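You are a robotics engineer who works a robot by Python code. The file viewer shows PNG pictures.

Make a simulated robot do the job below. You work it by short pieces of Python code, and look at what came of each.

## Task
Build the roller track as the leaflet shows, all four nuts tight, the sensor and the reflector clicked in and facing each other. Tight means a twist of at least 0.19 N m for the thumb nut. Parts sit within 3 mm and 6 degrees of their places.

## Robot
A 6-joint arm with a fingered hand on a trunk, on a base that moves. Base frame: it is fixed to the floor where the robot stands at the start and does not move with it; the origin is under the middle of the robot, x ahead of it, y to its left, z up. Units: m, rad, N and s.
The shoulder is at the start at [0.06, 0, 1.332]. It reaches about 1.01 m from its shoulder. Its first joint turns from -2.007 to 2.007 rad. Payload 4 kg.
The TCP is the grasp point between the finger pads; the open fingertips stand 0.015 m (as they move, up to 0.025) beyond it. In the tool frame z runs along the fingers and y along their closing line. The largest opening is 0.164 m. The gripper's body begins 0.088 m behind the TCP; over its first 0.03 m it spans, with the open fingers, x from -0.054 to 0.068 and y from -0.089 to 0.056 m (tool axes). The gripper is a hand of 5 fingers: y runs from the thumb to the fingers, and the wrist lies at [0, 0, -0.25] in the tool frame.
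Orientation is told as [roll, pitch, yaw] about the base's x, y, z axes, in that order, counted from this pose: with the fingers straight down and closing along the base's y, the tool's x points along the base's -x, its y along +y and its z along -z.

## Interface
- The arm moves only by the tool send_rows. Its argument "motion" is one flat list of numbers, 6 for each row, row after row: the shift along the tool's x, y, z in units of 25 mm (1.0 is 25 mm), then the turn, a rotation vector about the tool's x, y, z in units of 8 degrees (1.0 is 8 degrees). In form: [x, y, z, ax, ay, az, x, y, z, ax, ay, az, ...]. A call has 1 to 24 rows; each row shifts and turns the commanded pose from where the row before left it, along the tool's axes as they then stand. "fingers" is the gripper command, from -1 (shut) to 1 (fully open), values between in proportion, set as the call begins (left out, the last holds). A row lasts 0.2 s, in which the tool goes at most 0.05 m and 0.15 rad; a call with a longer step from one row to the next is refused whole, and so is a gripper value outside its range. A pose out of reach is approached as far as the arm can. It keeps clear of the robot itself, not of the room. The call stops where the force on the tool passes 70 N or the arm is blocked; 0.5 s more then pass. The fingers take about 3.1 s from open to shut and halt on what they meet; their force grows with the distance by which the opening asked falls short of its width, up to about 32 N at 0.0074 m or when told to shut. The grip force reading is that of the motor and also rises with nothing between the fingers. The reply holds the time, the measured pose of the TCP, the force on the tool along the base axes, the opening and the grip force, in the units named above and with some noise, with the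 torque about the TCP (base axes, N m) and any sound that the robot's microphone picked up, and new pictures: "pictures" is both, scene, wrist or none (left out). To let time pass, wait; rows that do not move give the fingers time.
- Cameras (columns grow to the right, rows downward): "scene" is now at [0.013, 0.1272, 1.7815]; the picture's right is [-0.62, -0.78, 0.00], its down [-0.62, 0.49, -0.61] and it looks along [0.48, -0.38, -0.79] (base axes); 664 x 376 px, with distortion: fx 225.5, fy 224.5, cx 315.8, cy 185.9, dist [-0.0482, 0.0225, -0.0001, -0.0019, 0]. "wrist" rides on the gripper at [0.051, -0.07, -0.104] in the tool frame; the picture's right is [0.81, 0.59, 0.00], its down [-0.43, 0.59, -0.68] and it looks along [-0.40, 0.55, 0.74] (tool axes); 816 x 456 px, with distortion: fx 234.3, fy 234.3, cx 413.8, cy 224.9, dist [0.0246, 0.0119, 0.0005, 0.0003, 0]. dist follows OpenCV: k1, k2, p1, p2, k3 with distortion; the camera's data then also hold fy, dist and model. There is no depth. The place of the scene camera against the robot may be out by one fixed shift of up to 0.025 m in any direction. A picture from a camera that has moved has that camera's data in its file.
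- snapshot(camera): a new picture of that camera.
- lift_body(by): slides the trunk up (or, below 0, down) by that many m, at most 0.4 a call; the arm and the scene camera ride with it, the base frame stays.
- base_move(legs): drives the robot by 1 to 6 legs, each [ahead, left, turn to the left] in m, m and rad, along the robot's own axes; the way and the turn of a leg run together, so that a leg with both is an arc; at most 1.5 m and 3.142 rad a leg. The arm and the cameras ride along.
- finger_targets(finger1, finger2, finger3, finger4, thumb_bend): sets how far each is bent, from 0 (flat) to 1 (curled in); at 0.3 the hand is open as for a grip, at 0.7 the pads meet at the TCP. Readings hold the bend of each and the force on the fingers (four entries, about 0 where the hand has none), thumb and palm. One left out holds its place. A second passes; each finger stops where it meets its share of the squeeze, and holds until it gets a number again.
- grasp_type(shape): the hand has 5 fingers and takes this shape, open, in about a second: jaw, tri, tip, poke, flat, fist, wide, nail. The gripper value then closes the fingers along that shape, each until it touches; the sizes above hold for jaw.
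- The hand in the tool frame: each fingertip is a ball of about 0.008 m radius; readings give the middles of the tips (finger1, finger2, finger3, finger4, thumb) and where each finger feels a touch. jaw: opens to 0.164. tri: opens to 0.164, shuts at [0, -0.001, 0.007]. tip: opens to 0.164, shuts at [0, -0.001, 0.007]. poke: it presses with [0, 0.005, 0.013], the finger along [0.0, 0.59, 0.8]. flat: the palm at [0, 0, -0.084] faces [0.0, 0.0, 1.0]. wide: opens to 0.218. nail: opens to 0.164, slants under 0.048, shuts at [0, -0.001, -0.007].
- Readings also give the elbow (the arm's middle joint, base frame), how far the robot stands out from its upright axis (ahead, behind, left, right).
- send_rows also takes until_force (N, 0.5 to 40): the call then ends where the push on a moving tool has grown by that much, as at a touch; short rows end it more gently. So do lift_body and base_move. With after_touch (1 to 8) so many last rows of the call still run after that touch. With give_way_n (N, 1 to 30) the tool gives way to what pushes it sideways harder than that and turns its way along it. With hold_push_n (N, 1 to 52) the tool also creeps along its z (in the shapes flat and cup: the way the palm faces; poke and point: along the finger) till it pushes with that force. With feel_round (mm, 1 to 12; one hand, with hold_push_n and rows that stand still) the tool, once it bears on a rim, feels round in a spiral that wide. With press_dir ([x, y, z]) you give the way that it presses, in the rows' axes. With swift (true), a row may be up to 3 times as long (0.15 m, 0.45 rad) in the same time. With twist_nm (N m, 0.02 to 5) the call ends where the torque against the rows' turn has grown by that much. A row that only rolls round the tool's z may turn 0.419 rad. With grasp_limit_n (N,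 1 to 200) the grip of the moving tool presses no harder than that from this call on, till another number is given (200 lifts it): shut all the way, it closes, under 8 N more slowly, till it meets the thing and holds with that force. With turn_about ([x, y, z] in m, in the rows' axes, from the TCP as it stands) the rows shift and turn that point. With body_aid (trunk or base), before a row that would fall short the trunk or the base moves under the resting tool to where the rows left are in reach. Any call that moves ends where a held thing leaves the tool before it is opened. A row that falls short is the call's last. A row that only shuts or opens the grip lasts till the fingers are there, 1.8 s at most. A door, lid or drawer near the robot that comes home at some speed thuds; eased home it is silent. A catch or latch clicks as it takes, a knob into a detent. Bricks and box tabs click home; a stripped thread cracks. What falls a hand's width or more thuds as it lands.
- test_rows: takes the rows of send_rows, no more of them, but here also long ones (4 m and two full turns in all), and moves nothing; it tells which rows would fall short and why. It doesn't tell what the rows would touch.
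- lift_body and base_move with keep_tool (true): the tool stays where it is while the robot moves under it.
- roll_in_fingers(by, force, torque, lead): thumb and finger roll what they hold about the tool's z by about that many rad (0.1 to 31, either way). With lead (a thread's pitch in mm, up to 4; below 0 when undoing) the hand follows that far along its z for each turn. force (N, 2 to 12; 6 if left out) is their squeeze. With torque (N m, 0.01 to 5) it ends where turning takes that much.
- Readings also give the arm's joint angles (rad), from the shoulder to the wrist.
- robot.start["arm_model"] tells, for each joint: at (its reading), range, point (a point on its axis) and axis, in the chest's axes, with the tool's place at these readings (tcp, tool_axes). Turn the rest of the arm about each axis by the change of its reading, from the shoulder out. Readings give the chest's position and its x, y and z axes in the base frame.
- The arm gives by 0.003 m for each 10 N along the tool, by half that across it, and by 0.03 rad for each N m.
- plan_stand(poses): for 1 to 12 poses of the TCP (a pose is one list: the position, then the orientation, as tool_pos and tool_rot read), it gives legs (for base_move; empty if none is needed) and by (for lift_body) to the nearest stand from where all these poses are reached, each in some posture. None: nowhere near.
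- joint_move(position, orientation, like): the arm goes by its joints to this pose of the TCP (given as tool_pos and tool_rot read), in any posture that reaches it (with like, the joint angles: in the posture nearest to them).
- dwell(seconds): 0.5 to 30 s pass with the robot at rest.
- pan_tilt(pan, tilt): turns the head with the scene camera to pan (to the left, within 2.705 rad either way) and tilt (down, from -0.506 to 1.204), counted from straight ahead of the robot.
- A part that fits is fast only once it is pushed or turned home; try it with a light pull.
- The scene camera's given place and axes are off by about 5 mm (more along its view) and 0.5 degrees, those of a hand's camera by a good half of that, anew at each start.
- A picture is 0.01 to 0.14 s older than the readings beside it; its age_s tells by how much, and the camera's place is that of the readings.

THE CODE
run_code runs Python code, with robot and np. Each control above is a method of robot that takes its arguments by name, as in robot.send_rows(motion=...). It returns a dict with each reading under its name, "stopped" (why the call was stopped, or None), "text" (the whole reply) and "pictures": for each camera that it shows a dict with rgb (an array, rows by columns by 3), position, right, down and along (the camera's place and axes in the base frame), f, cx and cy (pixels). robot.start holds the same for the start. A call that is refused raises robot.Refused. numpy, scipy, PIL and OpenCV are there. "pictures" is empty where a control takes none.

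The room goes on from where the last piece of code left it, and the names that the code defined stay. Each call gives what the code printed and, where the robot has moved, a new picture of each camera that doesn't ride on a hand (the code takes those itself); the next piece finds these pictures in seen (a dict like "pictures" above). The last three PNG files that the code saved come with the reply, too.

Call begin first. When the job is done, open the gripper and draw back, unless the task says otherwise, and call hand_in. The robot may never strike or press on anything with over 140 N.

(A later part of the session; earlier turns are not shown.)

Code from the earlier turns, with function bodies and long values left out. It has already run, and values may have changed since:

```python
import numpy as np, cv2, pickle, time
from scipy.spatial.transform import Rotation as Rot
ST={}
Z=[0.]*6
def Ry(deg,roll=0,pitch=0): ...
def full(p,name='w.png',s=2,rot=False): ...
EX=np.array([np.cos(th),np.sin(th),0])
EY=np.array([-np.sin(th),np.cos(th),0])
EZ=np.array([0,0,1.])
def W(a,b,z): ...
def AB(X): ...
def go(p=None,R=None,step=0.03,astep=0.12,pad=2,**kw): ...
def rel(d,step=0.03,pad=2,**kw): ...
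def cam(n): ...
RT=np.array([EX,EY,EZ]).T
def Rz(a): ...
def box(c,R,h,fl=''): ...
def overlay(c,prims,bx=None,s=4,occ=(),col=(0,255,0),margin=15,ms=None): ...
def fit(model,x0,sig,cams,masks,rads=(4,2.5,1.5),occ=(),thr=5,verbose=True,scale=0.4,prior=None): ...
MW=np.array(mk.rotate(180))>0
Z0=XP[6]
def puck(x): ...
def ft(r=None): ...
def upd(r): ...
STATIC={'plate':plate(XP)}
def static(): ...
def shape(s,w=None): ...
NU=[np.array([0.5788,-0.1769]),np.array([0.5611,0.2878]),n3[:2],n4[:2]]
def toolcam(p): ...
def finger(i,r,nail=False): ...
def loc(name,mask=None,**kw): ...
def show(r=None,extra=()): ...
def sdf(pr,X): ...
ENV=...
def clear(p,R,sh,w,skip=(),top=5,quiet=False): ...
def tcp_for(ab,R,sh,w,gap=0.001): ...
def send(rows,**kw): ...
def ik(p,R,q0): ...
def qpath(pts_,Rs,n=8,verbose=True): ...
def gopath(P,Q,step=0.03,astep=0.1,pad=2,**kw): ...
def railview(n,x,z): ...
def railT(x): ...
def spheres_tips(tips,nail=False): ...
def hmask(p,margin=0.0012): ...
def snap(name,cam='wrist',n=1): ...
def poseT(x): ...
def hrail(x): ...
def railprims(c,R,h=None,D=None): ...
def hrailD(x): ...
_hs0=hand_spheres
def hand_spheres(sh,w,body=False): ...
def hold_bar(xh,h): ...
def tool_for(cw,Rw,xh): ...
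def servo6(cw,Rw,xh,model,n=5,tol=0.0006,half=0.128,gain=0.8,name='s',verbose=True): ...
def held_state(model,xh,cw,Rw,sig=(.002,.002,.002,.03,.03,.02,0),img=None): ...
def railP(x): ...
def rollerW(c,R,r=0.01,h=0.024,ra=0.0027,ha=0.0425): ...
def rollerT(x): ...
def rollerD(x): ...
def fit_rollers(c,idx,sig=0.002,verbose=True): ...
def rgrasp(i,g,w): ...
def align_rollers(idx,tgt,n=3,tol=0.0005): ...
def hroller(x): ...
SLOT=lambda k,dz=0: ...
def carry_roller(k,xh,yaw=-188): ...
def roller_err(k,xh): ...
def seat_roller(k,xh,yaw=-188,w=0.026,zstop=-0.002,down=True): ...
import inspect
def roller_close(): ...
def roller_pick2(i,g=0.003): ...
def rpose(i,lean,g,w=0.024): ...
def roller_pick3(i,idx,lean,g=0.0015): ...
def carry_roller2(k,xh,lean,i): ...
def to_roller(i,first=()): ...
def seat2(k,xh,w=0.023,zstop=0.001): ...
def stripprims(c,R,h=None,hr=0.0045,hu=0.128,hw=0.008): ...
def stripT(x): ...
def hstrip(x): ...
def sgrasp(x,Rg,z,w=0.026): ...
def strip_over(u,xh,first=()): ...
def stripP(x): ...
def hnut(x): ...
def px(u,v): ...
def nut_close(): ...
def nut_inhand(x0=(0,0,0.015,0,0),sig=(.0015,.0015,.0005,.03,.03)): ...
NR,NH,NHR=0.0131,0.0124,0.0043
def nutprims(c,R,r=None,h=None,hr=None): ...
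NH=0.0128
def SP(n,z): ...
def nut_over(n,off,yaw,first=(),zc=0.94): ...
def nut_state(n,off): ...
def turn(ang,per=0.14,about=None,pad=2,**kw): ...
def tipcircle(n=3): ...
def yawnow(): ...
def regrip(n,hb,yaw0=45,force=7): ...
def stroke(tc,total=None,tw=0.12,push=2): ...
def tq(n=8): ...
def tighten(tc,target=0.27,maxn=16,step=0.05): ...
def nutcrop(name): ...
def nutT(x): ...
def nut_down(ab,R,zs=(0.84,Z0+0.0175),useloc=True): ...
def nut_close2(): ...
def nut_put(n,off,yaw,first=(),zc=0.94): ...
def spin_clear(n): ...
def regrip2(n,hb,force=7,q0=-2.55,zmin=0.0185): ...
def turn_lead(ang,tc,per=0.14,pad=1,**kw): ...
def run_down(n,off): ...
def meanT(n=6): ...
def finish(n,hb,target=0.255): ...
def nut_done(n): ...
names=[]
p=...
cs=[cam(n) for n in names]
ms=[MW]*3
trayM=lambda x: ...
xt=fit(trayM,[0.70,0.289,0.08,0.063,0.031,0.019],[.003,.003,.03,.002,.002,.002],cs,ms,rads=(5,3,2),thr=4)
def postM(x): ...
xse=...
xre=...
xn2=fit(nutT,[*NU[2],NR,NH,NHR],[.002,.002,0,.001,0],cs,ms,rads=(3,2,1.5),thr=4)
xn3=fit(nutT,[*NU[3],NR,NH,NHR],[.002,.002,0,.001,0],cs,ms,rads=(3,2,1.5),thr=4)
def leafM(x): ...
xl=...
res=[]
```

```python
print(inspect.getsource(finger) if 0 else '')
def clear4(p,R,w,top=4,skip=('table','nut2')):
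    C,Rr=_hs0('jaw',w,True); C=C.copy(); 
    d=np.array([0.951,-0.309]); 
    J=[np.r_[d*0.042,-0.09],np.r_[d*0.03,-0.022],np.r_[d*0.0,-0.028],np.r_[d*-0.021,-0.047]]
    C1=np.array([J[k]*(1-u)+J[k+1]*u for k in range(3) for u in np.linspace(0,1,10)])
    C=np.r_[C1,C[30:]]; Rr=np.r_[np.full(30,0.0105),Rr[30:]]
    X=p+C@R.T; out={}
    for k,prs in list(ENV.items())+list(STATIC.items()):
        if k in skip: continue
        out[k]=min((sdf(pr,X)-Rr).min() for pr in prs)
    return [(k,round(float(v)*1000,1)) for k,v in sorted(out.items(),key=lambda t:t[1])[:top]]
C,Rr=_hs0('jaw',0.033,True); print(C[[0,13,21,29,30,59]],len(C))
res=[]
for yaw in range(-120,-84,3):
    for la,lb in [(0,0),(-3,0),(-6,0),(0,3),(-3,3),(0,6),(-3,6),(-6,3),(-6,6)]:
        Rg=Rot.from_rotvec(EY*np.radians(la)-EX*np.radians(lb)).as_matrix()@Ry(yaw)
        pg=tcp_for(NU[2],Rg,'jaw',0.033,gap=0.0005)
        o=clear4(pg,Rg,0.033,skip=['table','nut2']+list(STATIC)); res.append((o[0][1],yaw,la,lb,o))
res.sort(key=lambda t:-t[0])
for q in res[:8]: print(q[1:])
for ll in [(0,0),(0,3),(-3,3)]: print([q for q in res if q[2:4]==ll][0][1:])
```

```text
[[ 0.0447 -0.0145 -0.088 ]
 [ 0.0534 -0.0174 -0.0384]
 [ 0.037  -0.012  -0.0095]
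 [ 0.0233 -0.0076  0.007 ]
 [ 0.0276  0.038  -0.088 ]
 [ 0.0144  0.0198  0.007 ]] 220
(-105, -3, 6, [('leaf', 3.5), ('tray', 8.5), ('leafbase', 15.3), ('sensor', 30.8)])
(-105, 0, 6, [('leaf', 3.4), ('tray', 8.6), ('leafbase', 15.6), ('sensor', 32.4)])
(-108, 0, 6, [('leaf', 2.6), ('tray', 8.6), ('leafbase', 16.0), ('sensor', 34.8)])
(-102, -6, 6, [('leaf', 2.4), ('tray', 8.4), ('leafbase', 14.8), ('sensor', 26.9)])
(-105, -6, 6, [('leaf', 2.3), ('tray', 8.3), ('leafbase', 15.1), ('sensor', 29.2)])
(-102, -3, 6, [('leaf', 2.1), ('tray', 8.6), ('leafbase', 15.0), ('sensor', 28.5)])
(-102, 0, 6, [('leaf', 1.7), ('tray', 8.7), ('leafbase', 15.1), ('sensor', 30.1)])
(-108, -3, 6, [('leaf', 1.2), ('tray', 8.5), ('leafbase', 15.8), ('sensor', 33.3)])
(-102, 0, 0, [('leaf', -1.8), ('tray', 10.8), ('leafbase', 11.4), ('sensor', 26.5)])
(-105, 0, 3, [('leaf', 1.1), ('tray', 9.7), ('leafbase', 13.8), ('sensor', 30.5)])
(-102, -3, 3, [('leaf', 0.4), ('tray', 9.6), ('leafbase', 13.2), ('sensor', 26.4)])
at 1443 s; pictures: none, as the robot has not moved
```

```python
FD=[np.array([0.951,-0.309]),np.array([0.588,0.809]),np.array([-0.588,0.809]),np.array([-0.951,-0.309]),np.array([0,-1.])]
def spheresC(w,curl):
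    C,Rr=_hs0('jaw',w,True); C=C.copy(); Rr=Rr.copy()
    for i in curl:
        d=FD[i]; J=[np.r_[d*0.047,-0.088],np.r_[d*0.026,-0.035],np.r_[d*-0.003,-0.03],np.r_[d*-0.021,-0.047]]
        C[30*i:30*i+30]=[J[k]*(1-u)+J[k+1]*u for k in range(3) for u in np.linspace(0,1,10)]; Rr[30*i:30*i+30]=0.0115
    return C,Rr
def clearC(p,R,CR,top=4,keys=('leaf','tray','sensor','refl','leafbase','holder','nutBL')):
    X=p+CR[0]@R.T; out={k:min((sdf(pr,X)-CR[1]).min() for pr in (ENV.get(k) or STATIC[k])) for k in keys}
    return [(k,round(float(v)*1000,1)) for k,v in sorted(out.items(),key=lambda t:t[1])[:top]]
res=[]
for curl in [(0,2),(0,3),(1,3),(1,4),(2,4)]:
  CR=spheresC(0.034,curl); act=[i for i in range(5) if i not in curl]
  for yaw in range(-200,20,5):
    for la,lb in [(0,0),(-4,0),(0,4),(-3,3),(-5,5),(-7,0)]:
        Rg=Rot.from_rotvec(EY*np.radians(la)-EX*np.radians(lb)).as_matrix()@Ry(yaw)
        zt=np.array([(Rg@np.r_[FD[i]*0.025,0.007])[2] for i in act])
        pg=W(*NU[2],0)-Rg[:,2]*0.007; pg[2]=Z0+0.0085-zt.min()
        o=clearC(pg,Rg,CR,top=3,keys=('leaf','tray','sensor')); res.append((o[0][1],curl,yaw,la,lb,round(np.ptp(zt)*1000,1),o))
res.sort(key=lambda t:-t[0])
for q in res[:8]: print(q[1:])
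for ll in [(0,0),(-4,0),(0,4),(-3,3)]:
    for q in [q for q in res if q[3:5]==ll][:3]: print(q[1:])
```

```text
((2, 4), -165, -5, 5, np.float64(5.0), [('tray', 10.0), ('leaf', 11.3), ('sensor', 20.8)])
((0, 3), -95, -5, 5, np.float64(5.1), [('leaf', 9.7), ('tray', 11.2), ('sensor', 21.9)])
((1, 4), -20, -5, 5, np.float64(4.9), [('tray', 9.5), ('leaf', 12.2), ('sensor', 17.5)])
((0, 3), -90, -5, 5, np.float64(4.8), [('tray', 8.4), ('leaf', 11.8), ('sensor', 19.4)])
((1, 4), -15, -7, 0, np.float64(5.8), [('leaf', 8.4), ('tray', 10.3), ('sensor', 14.3)])
((1, 4), -25, -5, 5, np.float64(5.2), [('leaf', 8.0), ('tray', 12.3), ('sensor', 16.0)])
((2, 4), -160, -7, 0, np.float64(5.7), [('leaf', 7.9), ('tray', 10.8), ('sensor', 14.5)])
((0, 3), -85, -7, 0, np.float64(5.8), [('leaf', 7.8), ('tray', 9.4), ('sensor', 14.1)])
((2, 4), -155, 0, 0, np.float64(0.0), [('leaf', 1.2), ('tray', 5.9), ('sensor', 20.5)])
((1, 4), -10, 0, 0, np.float64(0.0), [('leaf', 0.7), ('tray', 5.4), ('sensor', 20.6)])
((0, 3), -100, 0, 0, np.float64(0.0), [('leaf', 0.4), ('tray', 14.8), ('sensor', 25.2)])
((1, 4), -20, -4, 0, np.float64(3.2), [('leaf', 5.3), ('tray', 11.5), ('sensor', 15.5)])
((1, 4), -10, -4, 0, np.float64(3.3), [('leaf', 5.3), ('tray', 6.8), ('sensor', 16.9)])
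((0, 3), -80, -4, 0, np.float64(3.3), [('leaf', 5.2), ('tray', 6.0), ('sensor', 17.2)])
((2, 4), -160, 0, 4, np.float64(2.0), [('leaf', 6.5), ('tray', 6.8), ('sensor', 21.8)])
((1, 4), -15, 0, 4, np.float64(2.0), [('tray', 6.4), ('leaf', 6.8), ('sensor', 21.5)])
((0, 3), -90, 0, 4, np.float64(2.0), [('leaf', 5.9), ('tray', 7.8), ('sensor', 22.4)])
((0, 3), -95, -3, 3, np.float64(3.0), [('leaf', 7.7), ('tray', 11.5), ('sensor', 22.1)])
((2, 4), -160, -3, 3, np.float64(2.8), [('leaf', 7.6), ('tray', 7.7), ('sensor', 19.3)])
((0, 3), -90, -3, 3, np.float64(2.9), [('leaf', 7.5), ('tray', 8.7), ('sensor', 19.9)])
at 1443 s; pictures: none, as the robot has not moved
```

```python
send([Z],grasp_limit_n=7)
r=upd(robot.finger_targets(finger1=1.0,finger4=1.0)); send([Z]*12); ft(); print(ST['r']['finger forces'])
Rg=Rot.from_rotvec(EY*np.radians(-3)-EX*np.radians(3)).as_matrix()@Ry(-93)
CR=spheresC(0.034,(0,3))
def g2(ab,h):
    zt=np.array([(Rg@np.r_[FD[i]*0.025,0.007])[2] for i in (1,2,4)])
    pg=W(ab[0],ab[1],0)-Rg[:,2]*0.007; pg[2]=Z0+0.0085-zt.min()+h; return pg
for h in (0.12,0.09,0.06,0.03,0.015,0): print(h,clearC(g2(NU[2],h),Rg,CR))
way=[g2(NU[2]+[-0.02,0.02],0.12),g2(NU[2]+[-0.005,0.005],0.06),g2(NU[2],0.03)]
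if qpath(way,[Rg]*3):
    r=gopath(way,[Rg]*3,step=0.012,until_force=3); show(r)
    p=snap('s',n=3); c=cam('s')
    overlay(c,ENV['tray']+ENV['leaf']+nutT([*NU[2]])+ENV['sensor']+static(),bx=(0,0,816,456),s=2).save('w1.png')
```

```text
fingers w 0.0512 bend [1.0, 0.62, 0.62, 0.87, 0.62] [[-20.7, 7.1, -48.7], [14.0, 19.7, 6.4], [-15.0, 19.8, 6.6], [12.4, 4.0, -22.2], [0.0, -23.8, 5.9]]
[0.0, 0.1, 0.0, 0.0, 0.0, 0.0]
0.12 [('leaf', 18.6), ('sensor', 63.1), ('refl', 93.8), ('tray', 105.3)]
0.09 [('leaf', 7.6), ('sensor', 43.6), ('tray', 76.5), ('refl', 80.9)]
0.06 [('leaf', 3.9), ('sensor', 27.4), ('tray', 48.9), ('leafbase', 67.3)]
0.03 [('leaf', 6.5), ('sensor', 19.0), ('tray', 25.9), ('leafbase', 41.4)]
0.015 [('leaf', 7.9), ('tray', 18.0), ('sensor', 19.1), ('leafbase', 30.7)]
0 [('leaf', 7.5), ('tray', 10.3), ('sensor', 21.1), ('leafbase', 23.5)]
q end [-0.25  1.15  1.05 -0.08  0.91  0.35] min|q6| 0.91 max|q5| 0.08 margin 0.42 err 0.0000
t=1454.0 ab=[0.7131 0.2185 0.8488] cmd=[0.7129 0.2178 0.8479] rpy=[  2.9  -3.4 -93.1] F=[ 0.1 -0.2  0.5] T=[-0.03  0.02  0.  ] w=0.0517 g=0.1
at 1454 s; pictures: scene, w1.png
```

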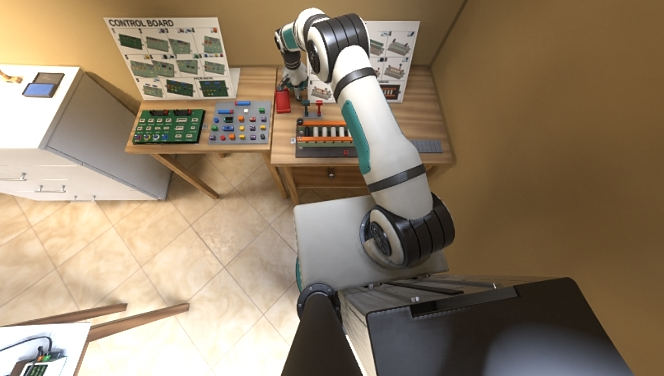

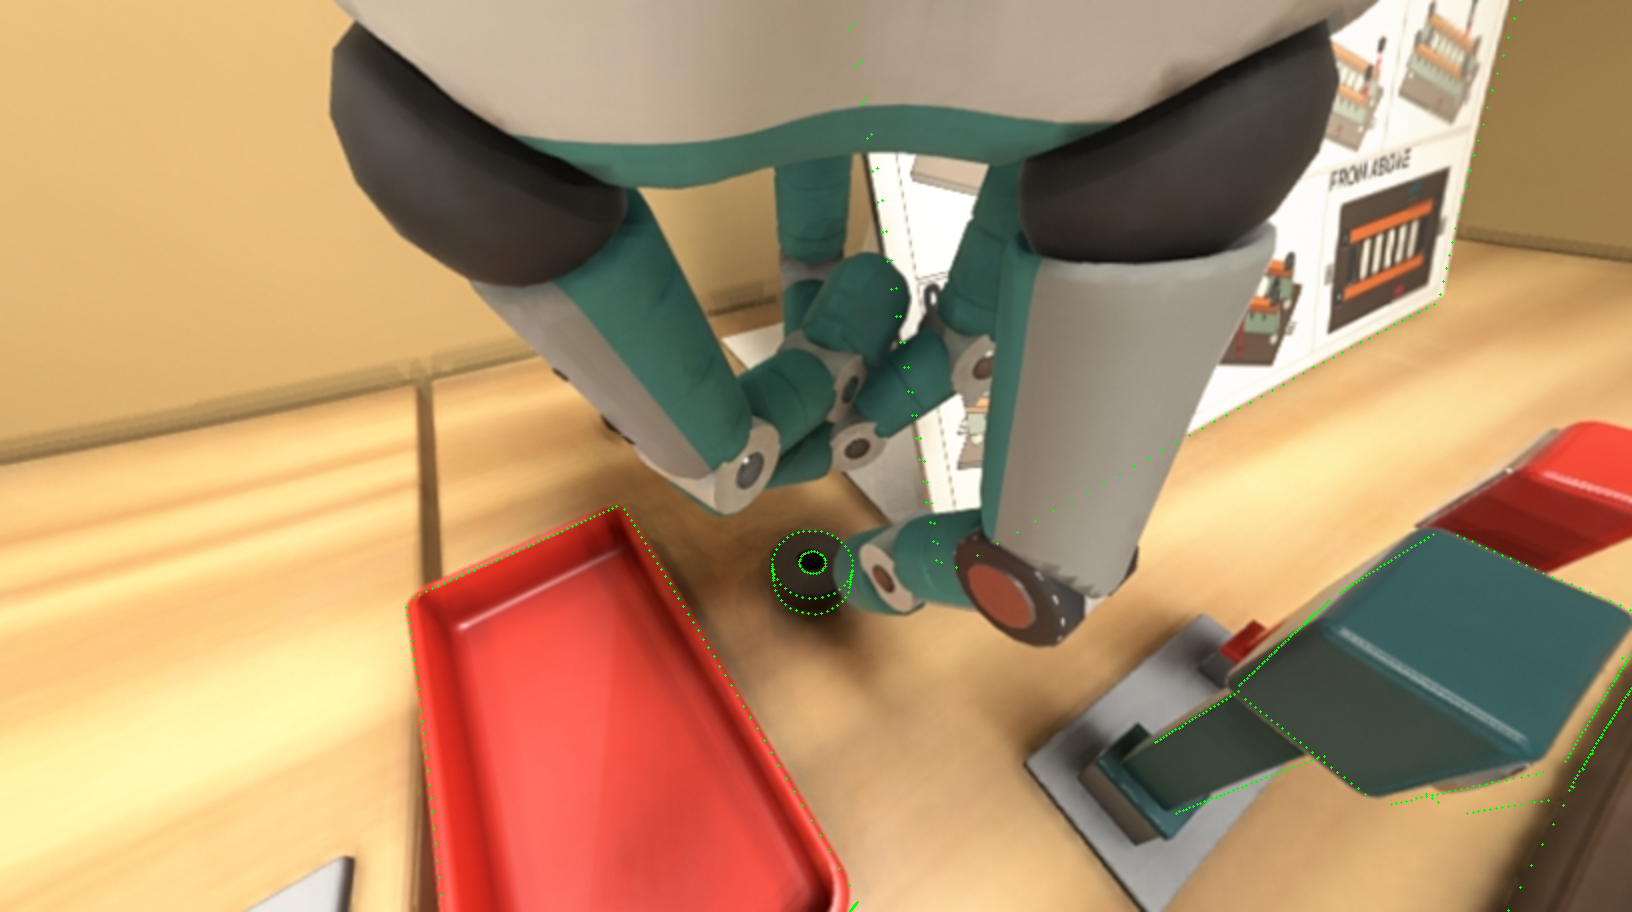

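```python
ft()
x=fit(nutT,[*NU[2],NR,NH,NHR],[.002,.002,0,0,0],[c],[None],thr=4,rads=(3,2,1.5))
r=go(g2(x,0.006),Rg,step=0.003,until_force=2.2); show(r,['finger forces'])
if not r['stopped']:
    p=snap('s',n=2); c=cam('s')
    x=fit(nutT,x,[.002,.002,0,0,0],[c],[None],thr=4,rads=(3,2,1.5))
    r=go(g2(x,-0.001),Rg,step=0.0008,until_force=2.2); show(r,['finger forces','touch'])
    p=snap('s',n=2); c=cam('s')
    overlay(c,ENV['tray']+ENV['leaf']+nutT(x),bx=(200,100,620,400),s=3.5).save('w1.png')
```

```text
fingers w 0.0517 bend [1.0, 0.62, 0.62, 0.87, 0.62] [[-20.7, 7.1, -48.7], [14.0, 19.7, 6.4], [-15.0, 19.8, 6.6], [13.1, 4.1, -22.5], [0.0, -23.8, 5.9]]
fit [0.7143 0.2174 0.0131 0.0128 0.0043] sd(mm) [0.11 0.1  0.   0.   0.  ] n 73 med 0.31
t=1456.4 ab=[0.7155 0.2167 0.824 ] cmd=[0.7143 0.2175 0.8237] rpy=[  2.9  -3.4 -93.1] F=[ 0.2 -0.1  0.2] T=[0.02 0.03 0.  ] w=0.0517 g=0.0 | finger forces: [0.0, 0.1, 0.0, 0.0, 0.0, 0.1]
fit [0.7148 0.2158 0.0131 0.0128 0.0043] sd(mm) [0.09 0.08 0.   0.   0.  ] n 87 med 0.28
t=1459.0 ab=[0.7166 0.2163 0.8187] cmd=[0.7148 0.2162 0.817 ] rpy=[  2.9  -3.4 -93.1] F=[-0.2 -0.  -0.1] T=[-0.01 -0.01  0.03] w=0.0518 g=0.0 | finger forces: [0.0, 0.1, 0.0, 0.0, 0.1, 0.0]
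at 1459 s; pictures: scene, w1.png
```

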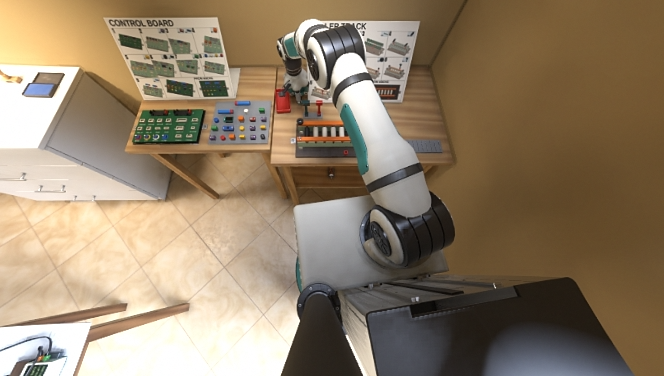

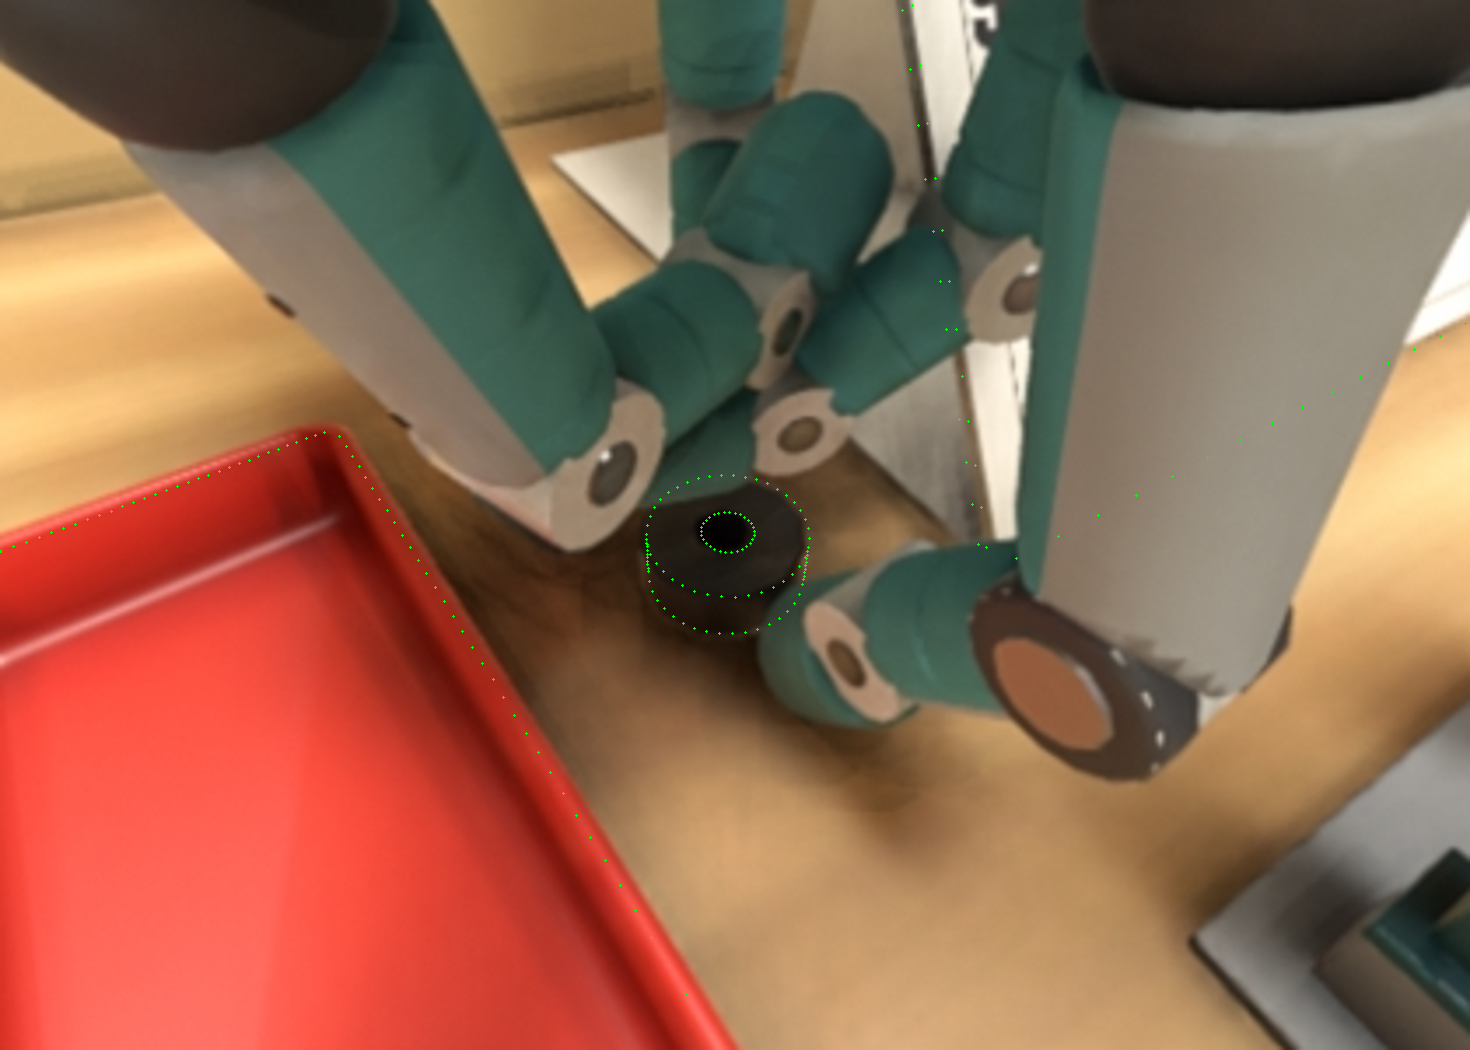

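```python
r=rel(EZ*-0.003,step=0.0006,until_force=2.0); show(r,['finger forces','touch'])
r=upd(robot.finger_targets(finger2=0.7,finger3=0.7,thumb_bend=0.7)); send([Z]*6); ft(); show(ST['r'],['finger forces','touch'])
ff=ST['r']['finger forces']
if ff[4]>2.5:
    r=rel(EZ*0.008,step=0.002,pad=4); show(r,['finger forces','touch'])
p=snap('s',n=2); c=cam('s')
overlay(c,ENV['tray']+ENV['leaf']+nutT(x),bx=(200,100,620,400),s=3.5).save('w1.png')
```

```text
t=1460.3 ab=[0.7162 0.2162 0.8183] cmd=[0.7162 0.2162 0.8183] rpy=[  2.9  -3.4 -93.1] F=[ 0.6 -0.3  1.2] T=[0.02 0.02 0.01] w=0.0515 g=0.4 STOP: stopped in row 4: the force on the tool changed by as much as was asked | finger forces: [0.0, 0.0, 0.0, 0.0, 1.0, 0.0] | touch: [None, None, None, None, [0.0058, -0.0251, 0.0143]]
fingers w 0.0524 bend [1.0, 0.65, 0.65, 0.87, 0.64] [[-20.7, 7.1, -48.7], [10.2, 12.9, 7.6], [-9.0, 12.5, 8.0], [13.1, 4.1, -22.5], [0.3, -23.2, 7.0]]
t=1462.9 ab=[0.7141 0.2157 0.8176] cmd=[0.7162 0.2162 0.8183] rpy=[  2.9  -3.4 -93.1] F=[-0.6 -0.1  3.5] T=[0.   0.05 0.04] w=0.0524 g=3.2 | finger forces: [0.1, 1.2, 1.0, 0.0, 3.8, 0.0] | touch: [None, [0.0091, 0.0087, 0.0086], [-0.0053, 0.0069, 0.008], None, [0.0043, -0.0203, 0.0137]]
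t=1464.8 ab=[0.7159 0.2155 0.8244] cmd=[0.716  0.2158 0.8253] rpy=[  3.   -3.4 -92.9] F=[ 0.2  0.1 -0.2] T=[0.03 0.02 0.01] w=0.0528 g=1.2 | finger forces: [0.1, 0.7, 1.1, 0.1, 1.4, 0.0] | touch: [None, [0.0083, 0.0069, 0.0083], [-0.005, 0.007, 0.0077], None, [0.0023, -0.0168, 0.008]]
at 1465 s; pictures: scene, w1.png
```

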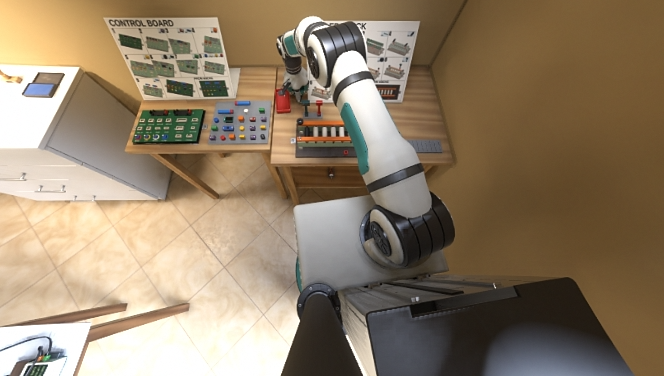

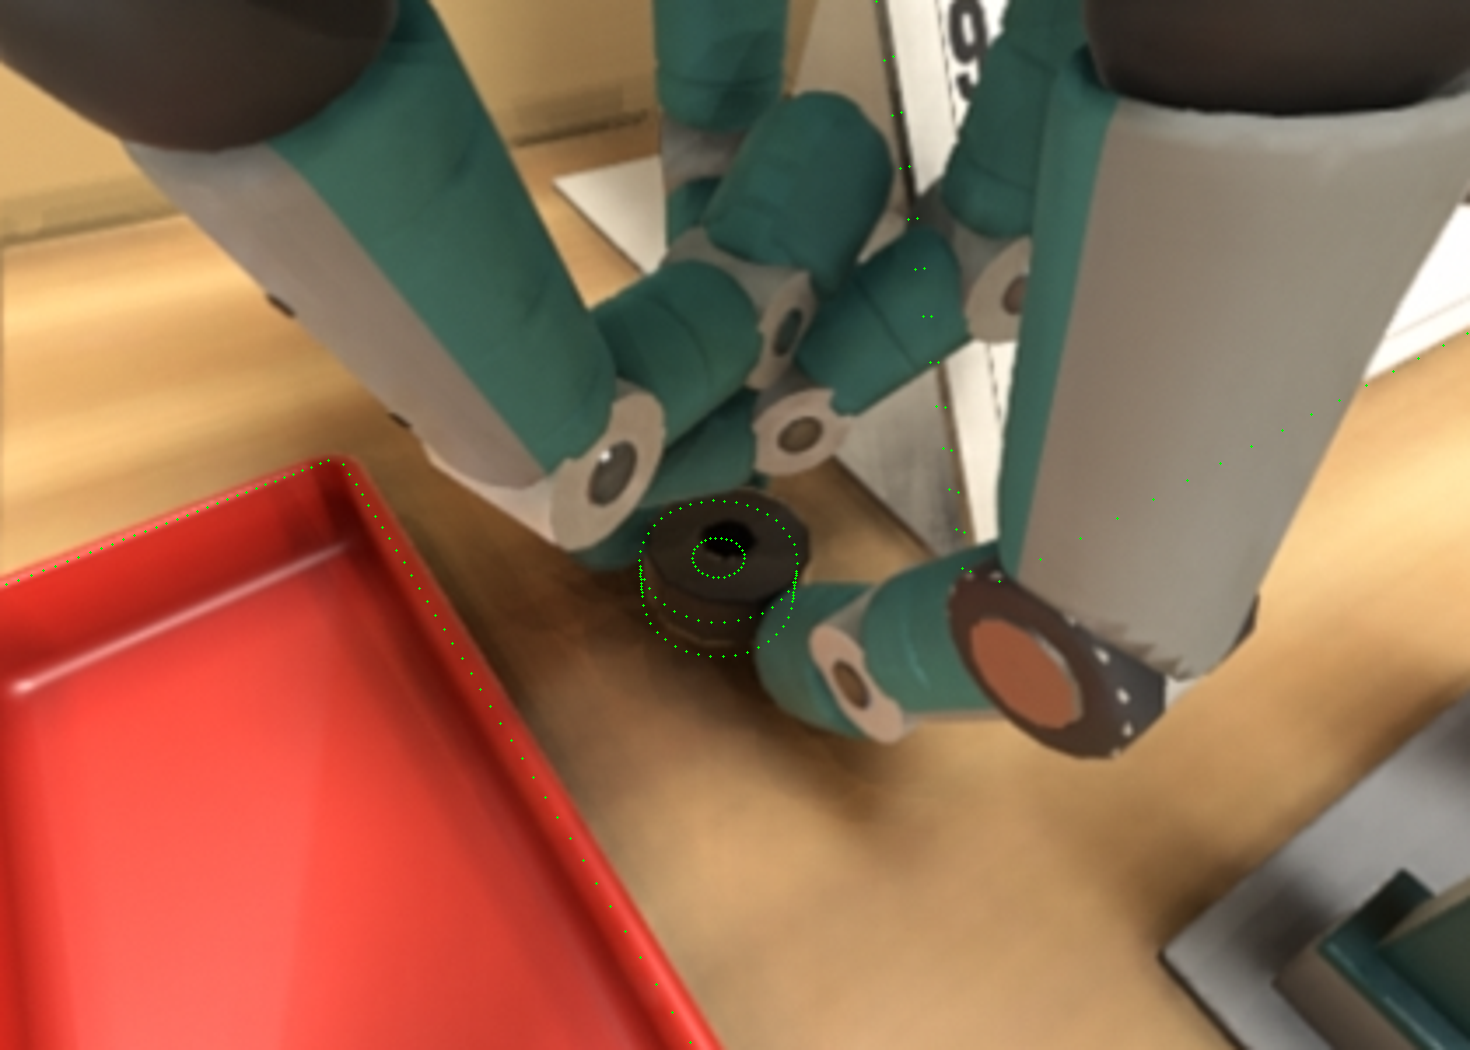

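```python
r=upd(robot.finger_targets(finger2=0.7,finger3=0.7,thumb_bend=0.7)); send([Z]*6); ft(); show(ST['r'],['finger forces','touch'])
p=snap('s',n=2); t=toolcam(p)
overlay(t,hnut([0,-0.003,0.016,0,0]),bx=(330,190,490,330),s=7).save('w1.png')
```

```text
fingers w 0.0543 bend [1.0, 0.65, 0.66, 0.87, 0.7] [[-20.7, 7.1, -48.7], [10.2, 12.9, 7.6], [-7.4, 11.9, 9.5], [13.1, 4.1, -22.5], [-0.4, -24.0, 9.4]]
t=1467.0 ab=[0.716  0.2155 0.8244] cmd=[0.716  0.2158 0.8253] rpy=[  3.   -3.4 -92.9] F=[-0.2  0.1 -0.2] T=[-0.01 -0.   -0.02] w=0.0543 g=1.6 | finger forces: [0.0, 0.7, 1.5, 0.1, 1.8, 0.0] | touch: [None, [0.0082, 0.007, 0.0082], [-0.0047, 0.0058, 0.009], None, [0.0016, -0.0173, 0.0103]]
at 1467 s; pictures: scene, w1.png
```

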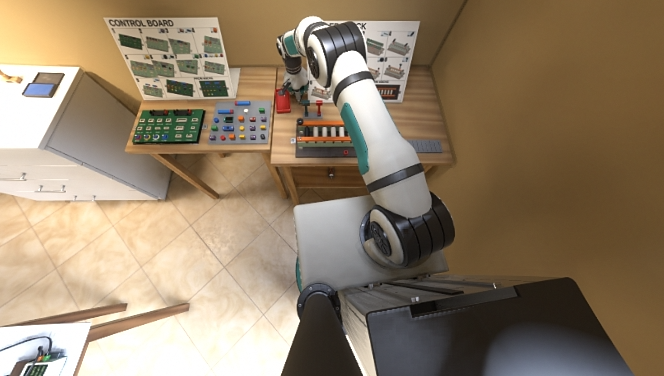

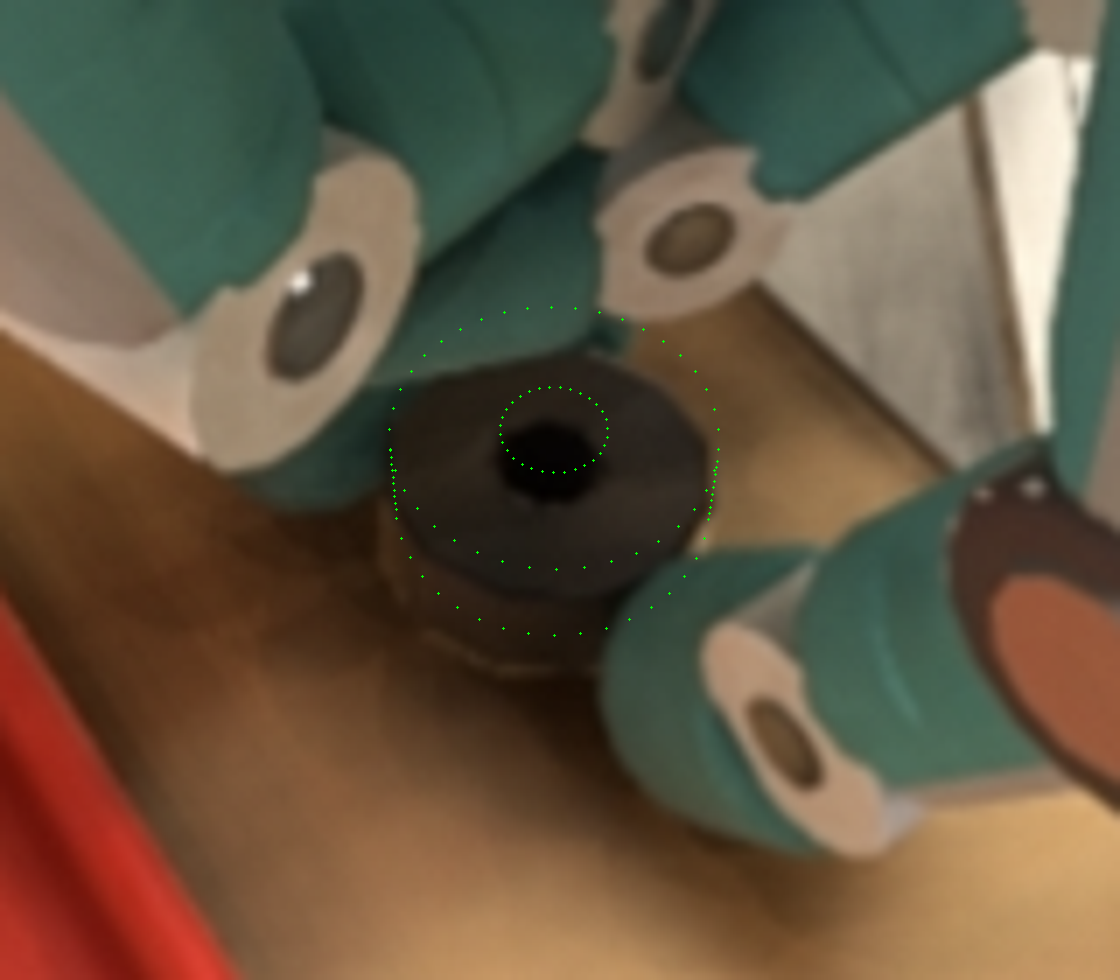

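```python
r=upd(robot.finger_targets(thumb_bend=0.76)); send([Z]*4); ft(); show(ST['r'],['finger forces','touch'])
send([Z]*12); ft(); show(ST['r'],['finger forces','touch'])
p=snap('s',n=2); t=toolcam(p)
overlay(t,hnut([0,-0.003,0.016,0,0]),bx=(330,190,490,330),s=7).save('w1.png')
```

```text
fingers w 0.053 bend [1.0, 0.64, 0.65, 0.87, 0.7] [[-20.7, 7.1, -48.7], [10.8, 14.8, 9.6], [-8.1, 13.2, 8.8], [13.1, 4.1, -22.5], [-0.3, -22.2, 9.8]]
t=1468.8 ab=[0.716  0.2155 0.8244] cmd=[0.716  0.2158 0.8253] rpy=[  3.   -3.4 -92.9] F=[-0.   0.2 -0. ] T=[-0.01 -0.02  0.02] w=0.0530 g=4.2 | finger forces: [0.0, 1.9, 2.3, 0.0, 3.8, 0.0] | touch: [None, [0.0075, 0.0079, 0.0093], [-0.0052, 0.0074, 0.0082], None, [0.0021, -0.016, 0.0087]]
fingers w 0.053 bend [1.0, 0.64, 0.65, 0.87, 0.7] [[-20.7, 7.1, -48.7], [10.8, 14.8, 9.6], [-8.1, 13.2, 8.8], [13.1, 4.1, -22.5], [-0.3, -22.2, 9.8]]
t=1471.3 ab=[0.716  0.2155 0.8244] cmd=[0.716  0.2158 0.8253] rpy=[  3.   -3.4 -92.9] F=[-0.  -0.   0.1] T=[0.   0.   0.02] w=0.0530 g=4.8 | finger forces: [0.1, 1.8, 2.3, 0.0, 3.7, 0.0] | touch: [None, [0.0083, 0.0076, 0.0092], [-0.0052, 0.0072, 0.0089], None, [0.0023, -0.016, 0.0089]]
at 1471 s; pictures: scene, w1.png
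```

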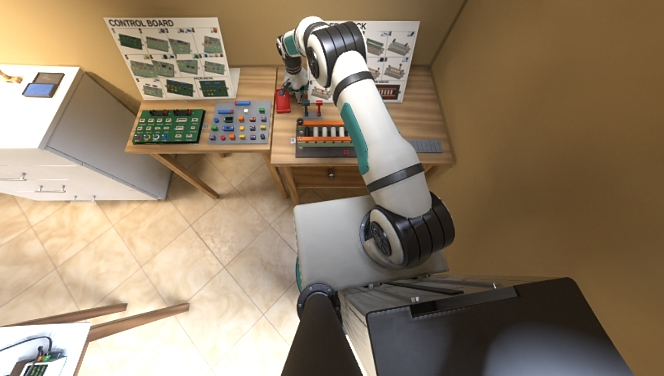

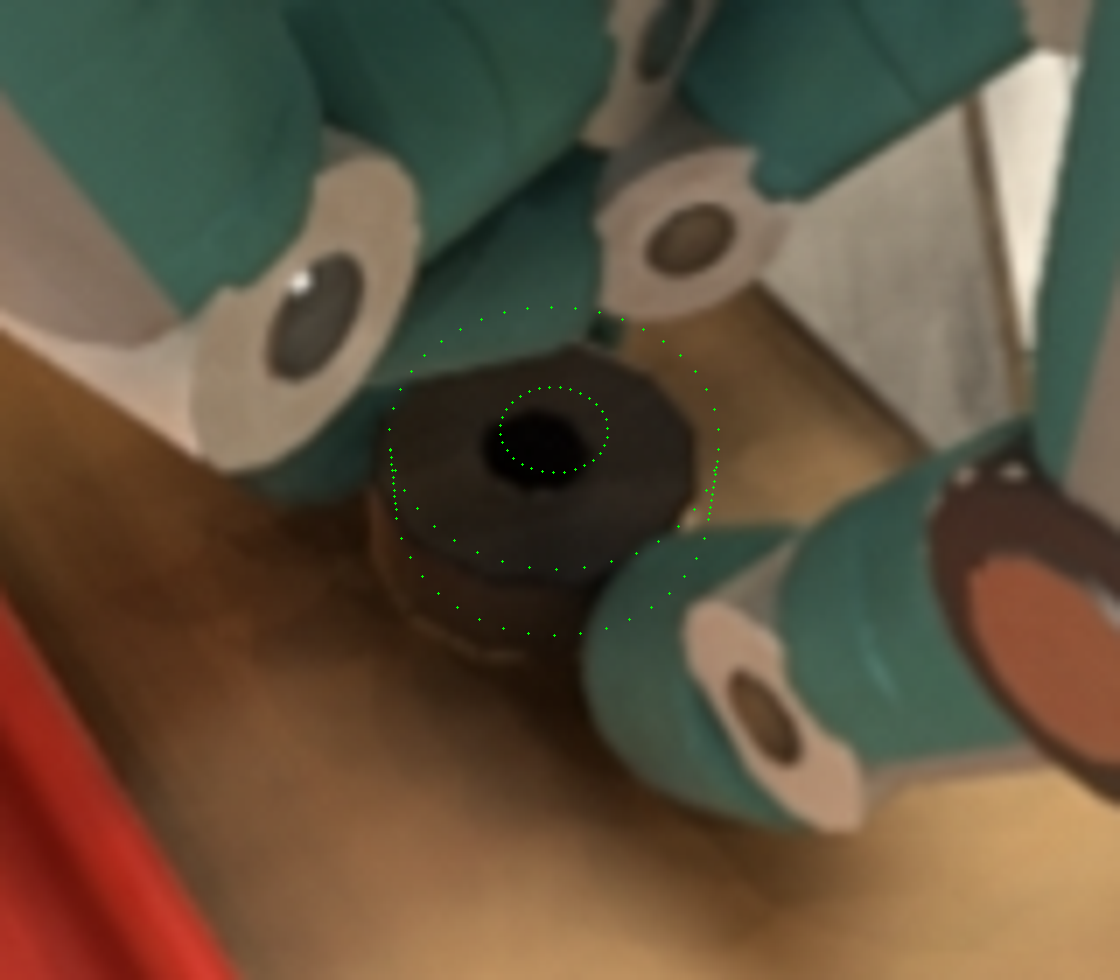

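```python
p0=AB(ST['cp'])
way=[W(p0[0],p0[1]+0.002,0.85),W(0.70,0.25,0.855),W(0.67,0.29,0.855),W(0.56,0.295,0.855),W(0.555,0.295,0.828)]
P=[ST['cp']]+way
for i in range(len(way)):
    print(min((clearC(P[i]*(1-u)+P[i+1]*u,Rg,CR,keys=('leaf','tray','sensor','nutBL','plate','railB','stripB'))[0] for u in np.linspace(0,1,8)),key=lambda t:t[1]))
if qpath(way,[Rg]*5):
    r=gopath(way,[Rg]*5,step=0.008); show(r,['finger forces'])
    r=rel(EZ*-0.012,step=0.0007,until_force=1.5); show(r,['finger forces','touch'])
    p=snap('s',n=2); t=toolcam(p)
    overlay(t,hnut([0,-0.003,0.016,0,0]),bx=(330,190,490,330),s=7).save('w1.png')
```

```text
('leaf', 7.1)
('leaf', 7.1)
('tray', 18.0)
('tray', 18.0)
('nutBL', 35.8)
q end [-0.47  0.93  1.55 -0.12  0.65  0.62] min|q6| 0.65 max|q5| 0.12 margin 0.49 err 0.0000
t=1479.0 ab=[0.5538 0.2965 0.8258] cmd=[0.5542 0.2958 0.8281] rpy=[  2.5  -2.9 -92.8] F=[-0.2 -0.3 -0.1] T=[-0.02 -0.    0.01] w=0.0530 g=3.8 | finger forces: [0.0, 1.8, 2.2, 0.0, 3.7, 0.0]
t=1482.2 ab=[0.5553 0.2945 0.8196] cmd=[0.5553 0.2945 0.8196] rpy=[  2.5  -2.9 -92.9] F=[0.3 0.6 1.4] T=[0.02 0.   0.03] w=0.0530 g=4.5 STOP: stopped in row 14: the force on the tool changed by as much as was asked | finger forces: [0.0, 1.9, 2.3, 0.1, 5.0, 0.1] | touch: [None, [0.0075, 0.0079, 0.0092], [-0.0052, 0.0068, 0.0091], None, [0.0022, -0.0162, 0.0105]]
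at 1482 s; pictures: scene, w1.png
```

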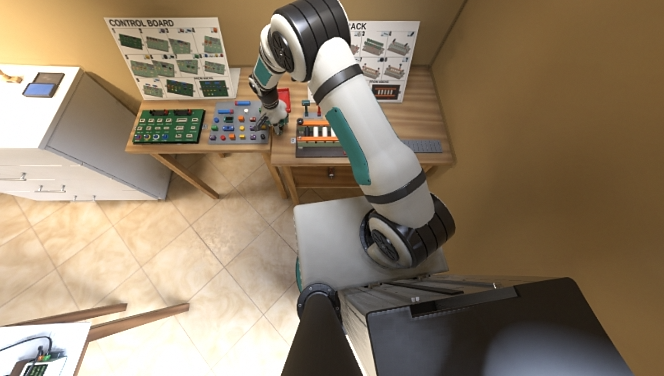

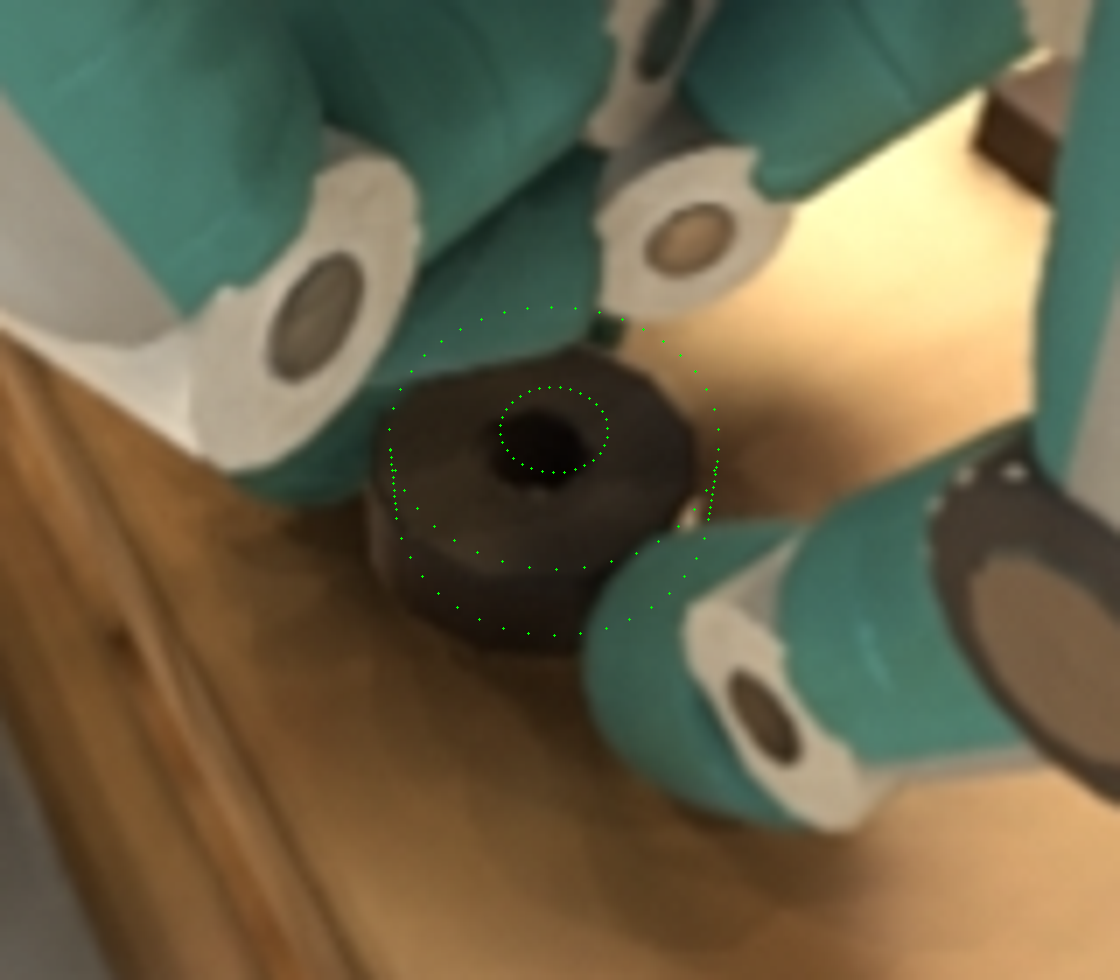

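```python
r=rel(EZ*0.0008,step=0.001,pad=2)
r=upd(robot.finger_targets(finger2=0.6,finger3=0.6,thumb_bend=0.59)); send([Z]*4); ft()
r=rel(EZ*0.012,step=0.003); r=rel(EZ*0.035,step=0.012); show(r)
shape('jaw',0.04); send([Z]*3); ft()
R=Ry(-62); ENV.pop('nut2')
r=go(W(0.553,0.295,0.865),R,step=0.01,astep=0.08)
p=snap('s',n=3); c=loc('s')
xn=fit(nutT,[0.553,0.295,NR,NH,NHR],[.004,.004,0,0,0],[c],[hmask(c)],thr=4,rads=(7,4,2,1.5))
overlay(c,nutT(xn)+static(),bx=(300,180,510,350),s=6).save('w2.png')
o=nut_down(xn,R,zs=(0.84,Z0+0.018))
if o is not None and np.hypot(*o[:2])<0.0025: off,xh,tc=nut_close2()
```

```text
fingers w 0.0546 bend [1.0, 0.59, 0.59, 0.87, 0.59] [[-20.7, 7.1, -48.7], [17.5, 24.5, 8.1], [-17.1, 24.2, 9.0], [13.1, 4.1, -22.5], [-0.2, -30.0, 6.1]]
t=1488.6 ab=[0.555  0.2931 0.8682] cmd=[0.5552 0.2939 0.8679] rpy=[  2.5  -2.9 -92.8] F=[ 0.   0.  -0.2] T=[-0.02 -0.03  0.  ] w=0.0546 g=0.1
jaw w 0.0406 bend [0.6, 0.6, 0.6, 0.6, 0.6] [[26.7, -8.7, 6.0], [15.3, 23.3, 6.5], [-16.0, 23.3, 6.1], [-27.0, -8.1, 6.3], [-0.3, -27.4, 6.9]]
loc s TP [0.5523 0.2946 0.8642] -cmd [-0.4 -0.3 -0.9] rot [-3.9 -0.3 -2.3] sd [0.12 0.15 0.2  1.23 1.15 0.94] n 308 med 0.39
fit [0.5519 0.2959 0.0131 0.0128 0.0043] sd(mm) [0.1  0.11 0.   0.   0.  ] n 68 med 0.21
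t=1498.5 ab=[0.5508 0.2981 0.84  ] cmd=[0.5518 0.2961 0.84  ] rpy=[ -0.2  -0.2 -62.3] F=[ 0.5 -0.2  0.1] T=[-0.    0.02 -0.01] w=0.0406 g=0.1
fit [0.5519 0.2963 0.0131 0.0128 0.0043] sd(mm) [0.11 0.1  0.   0.   0.  ] n 71 med 0.3
t=1501.3 ab=[0.5529 0.2979 0.8192] cmd=[0.552  0.2964 0.819 ] rpy=[  0.1   0.2 -62.4] F=[0.1 0.  0.1] T=[ 0.03 -0.04  0.02] w=0.0406 g=0.1
fit [0.5517 0.2959 0.0131 0.0128 0.0043] sd(mm) [0.11 0.09 0.   0.   0.  ] n 96 med 0.45
nut in tool [-0.0008 -0.0029  0.0173]
at 1501 s; pictures: scene, w2.png, w1.png
```

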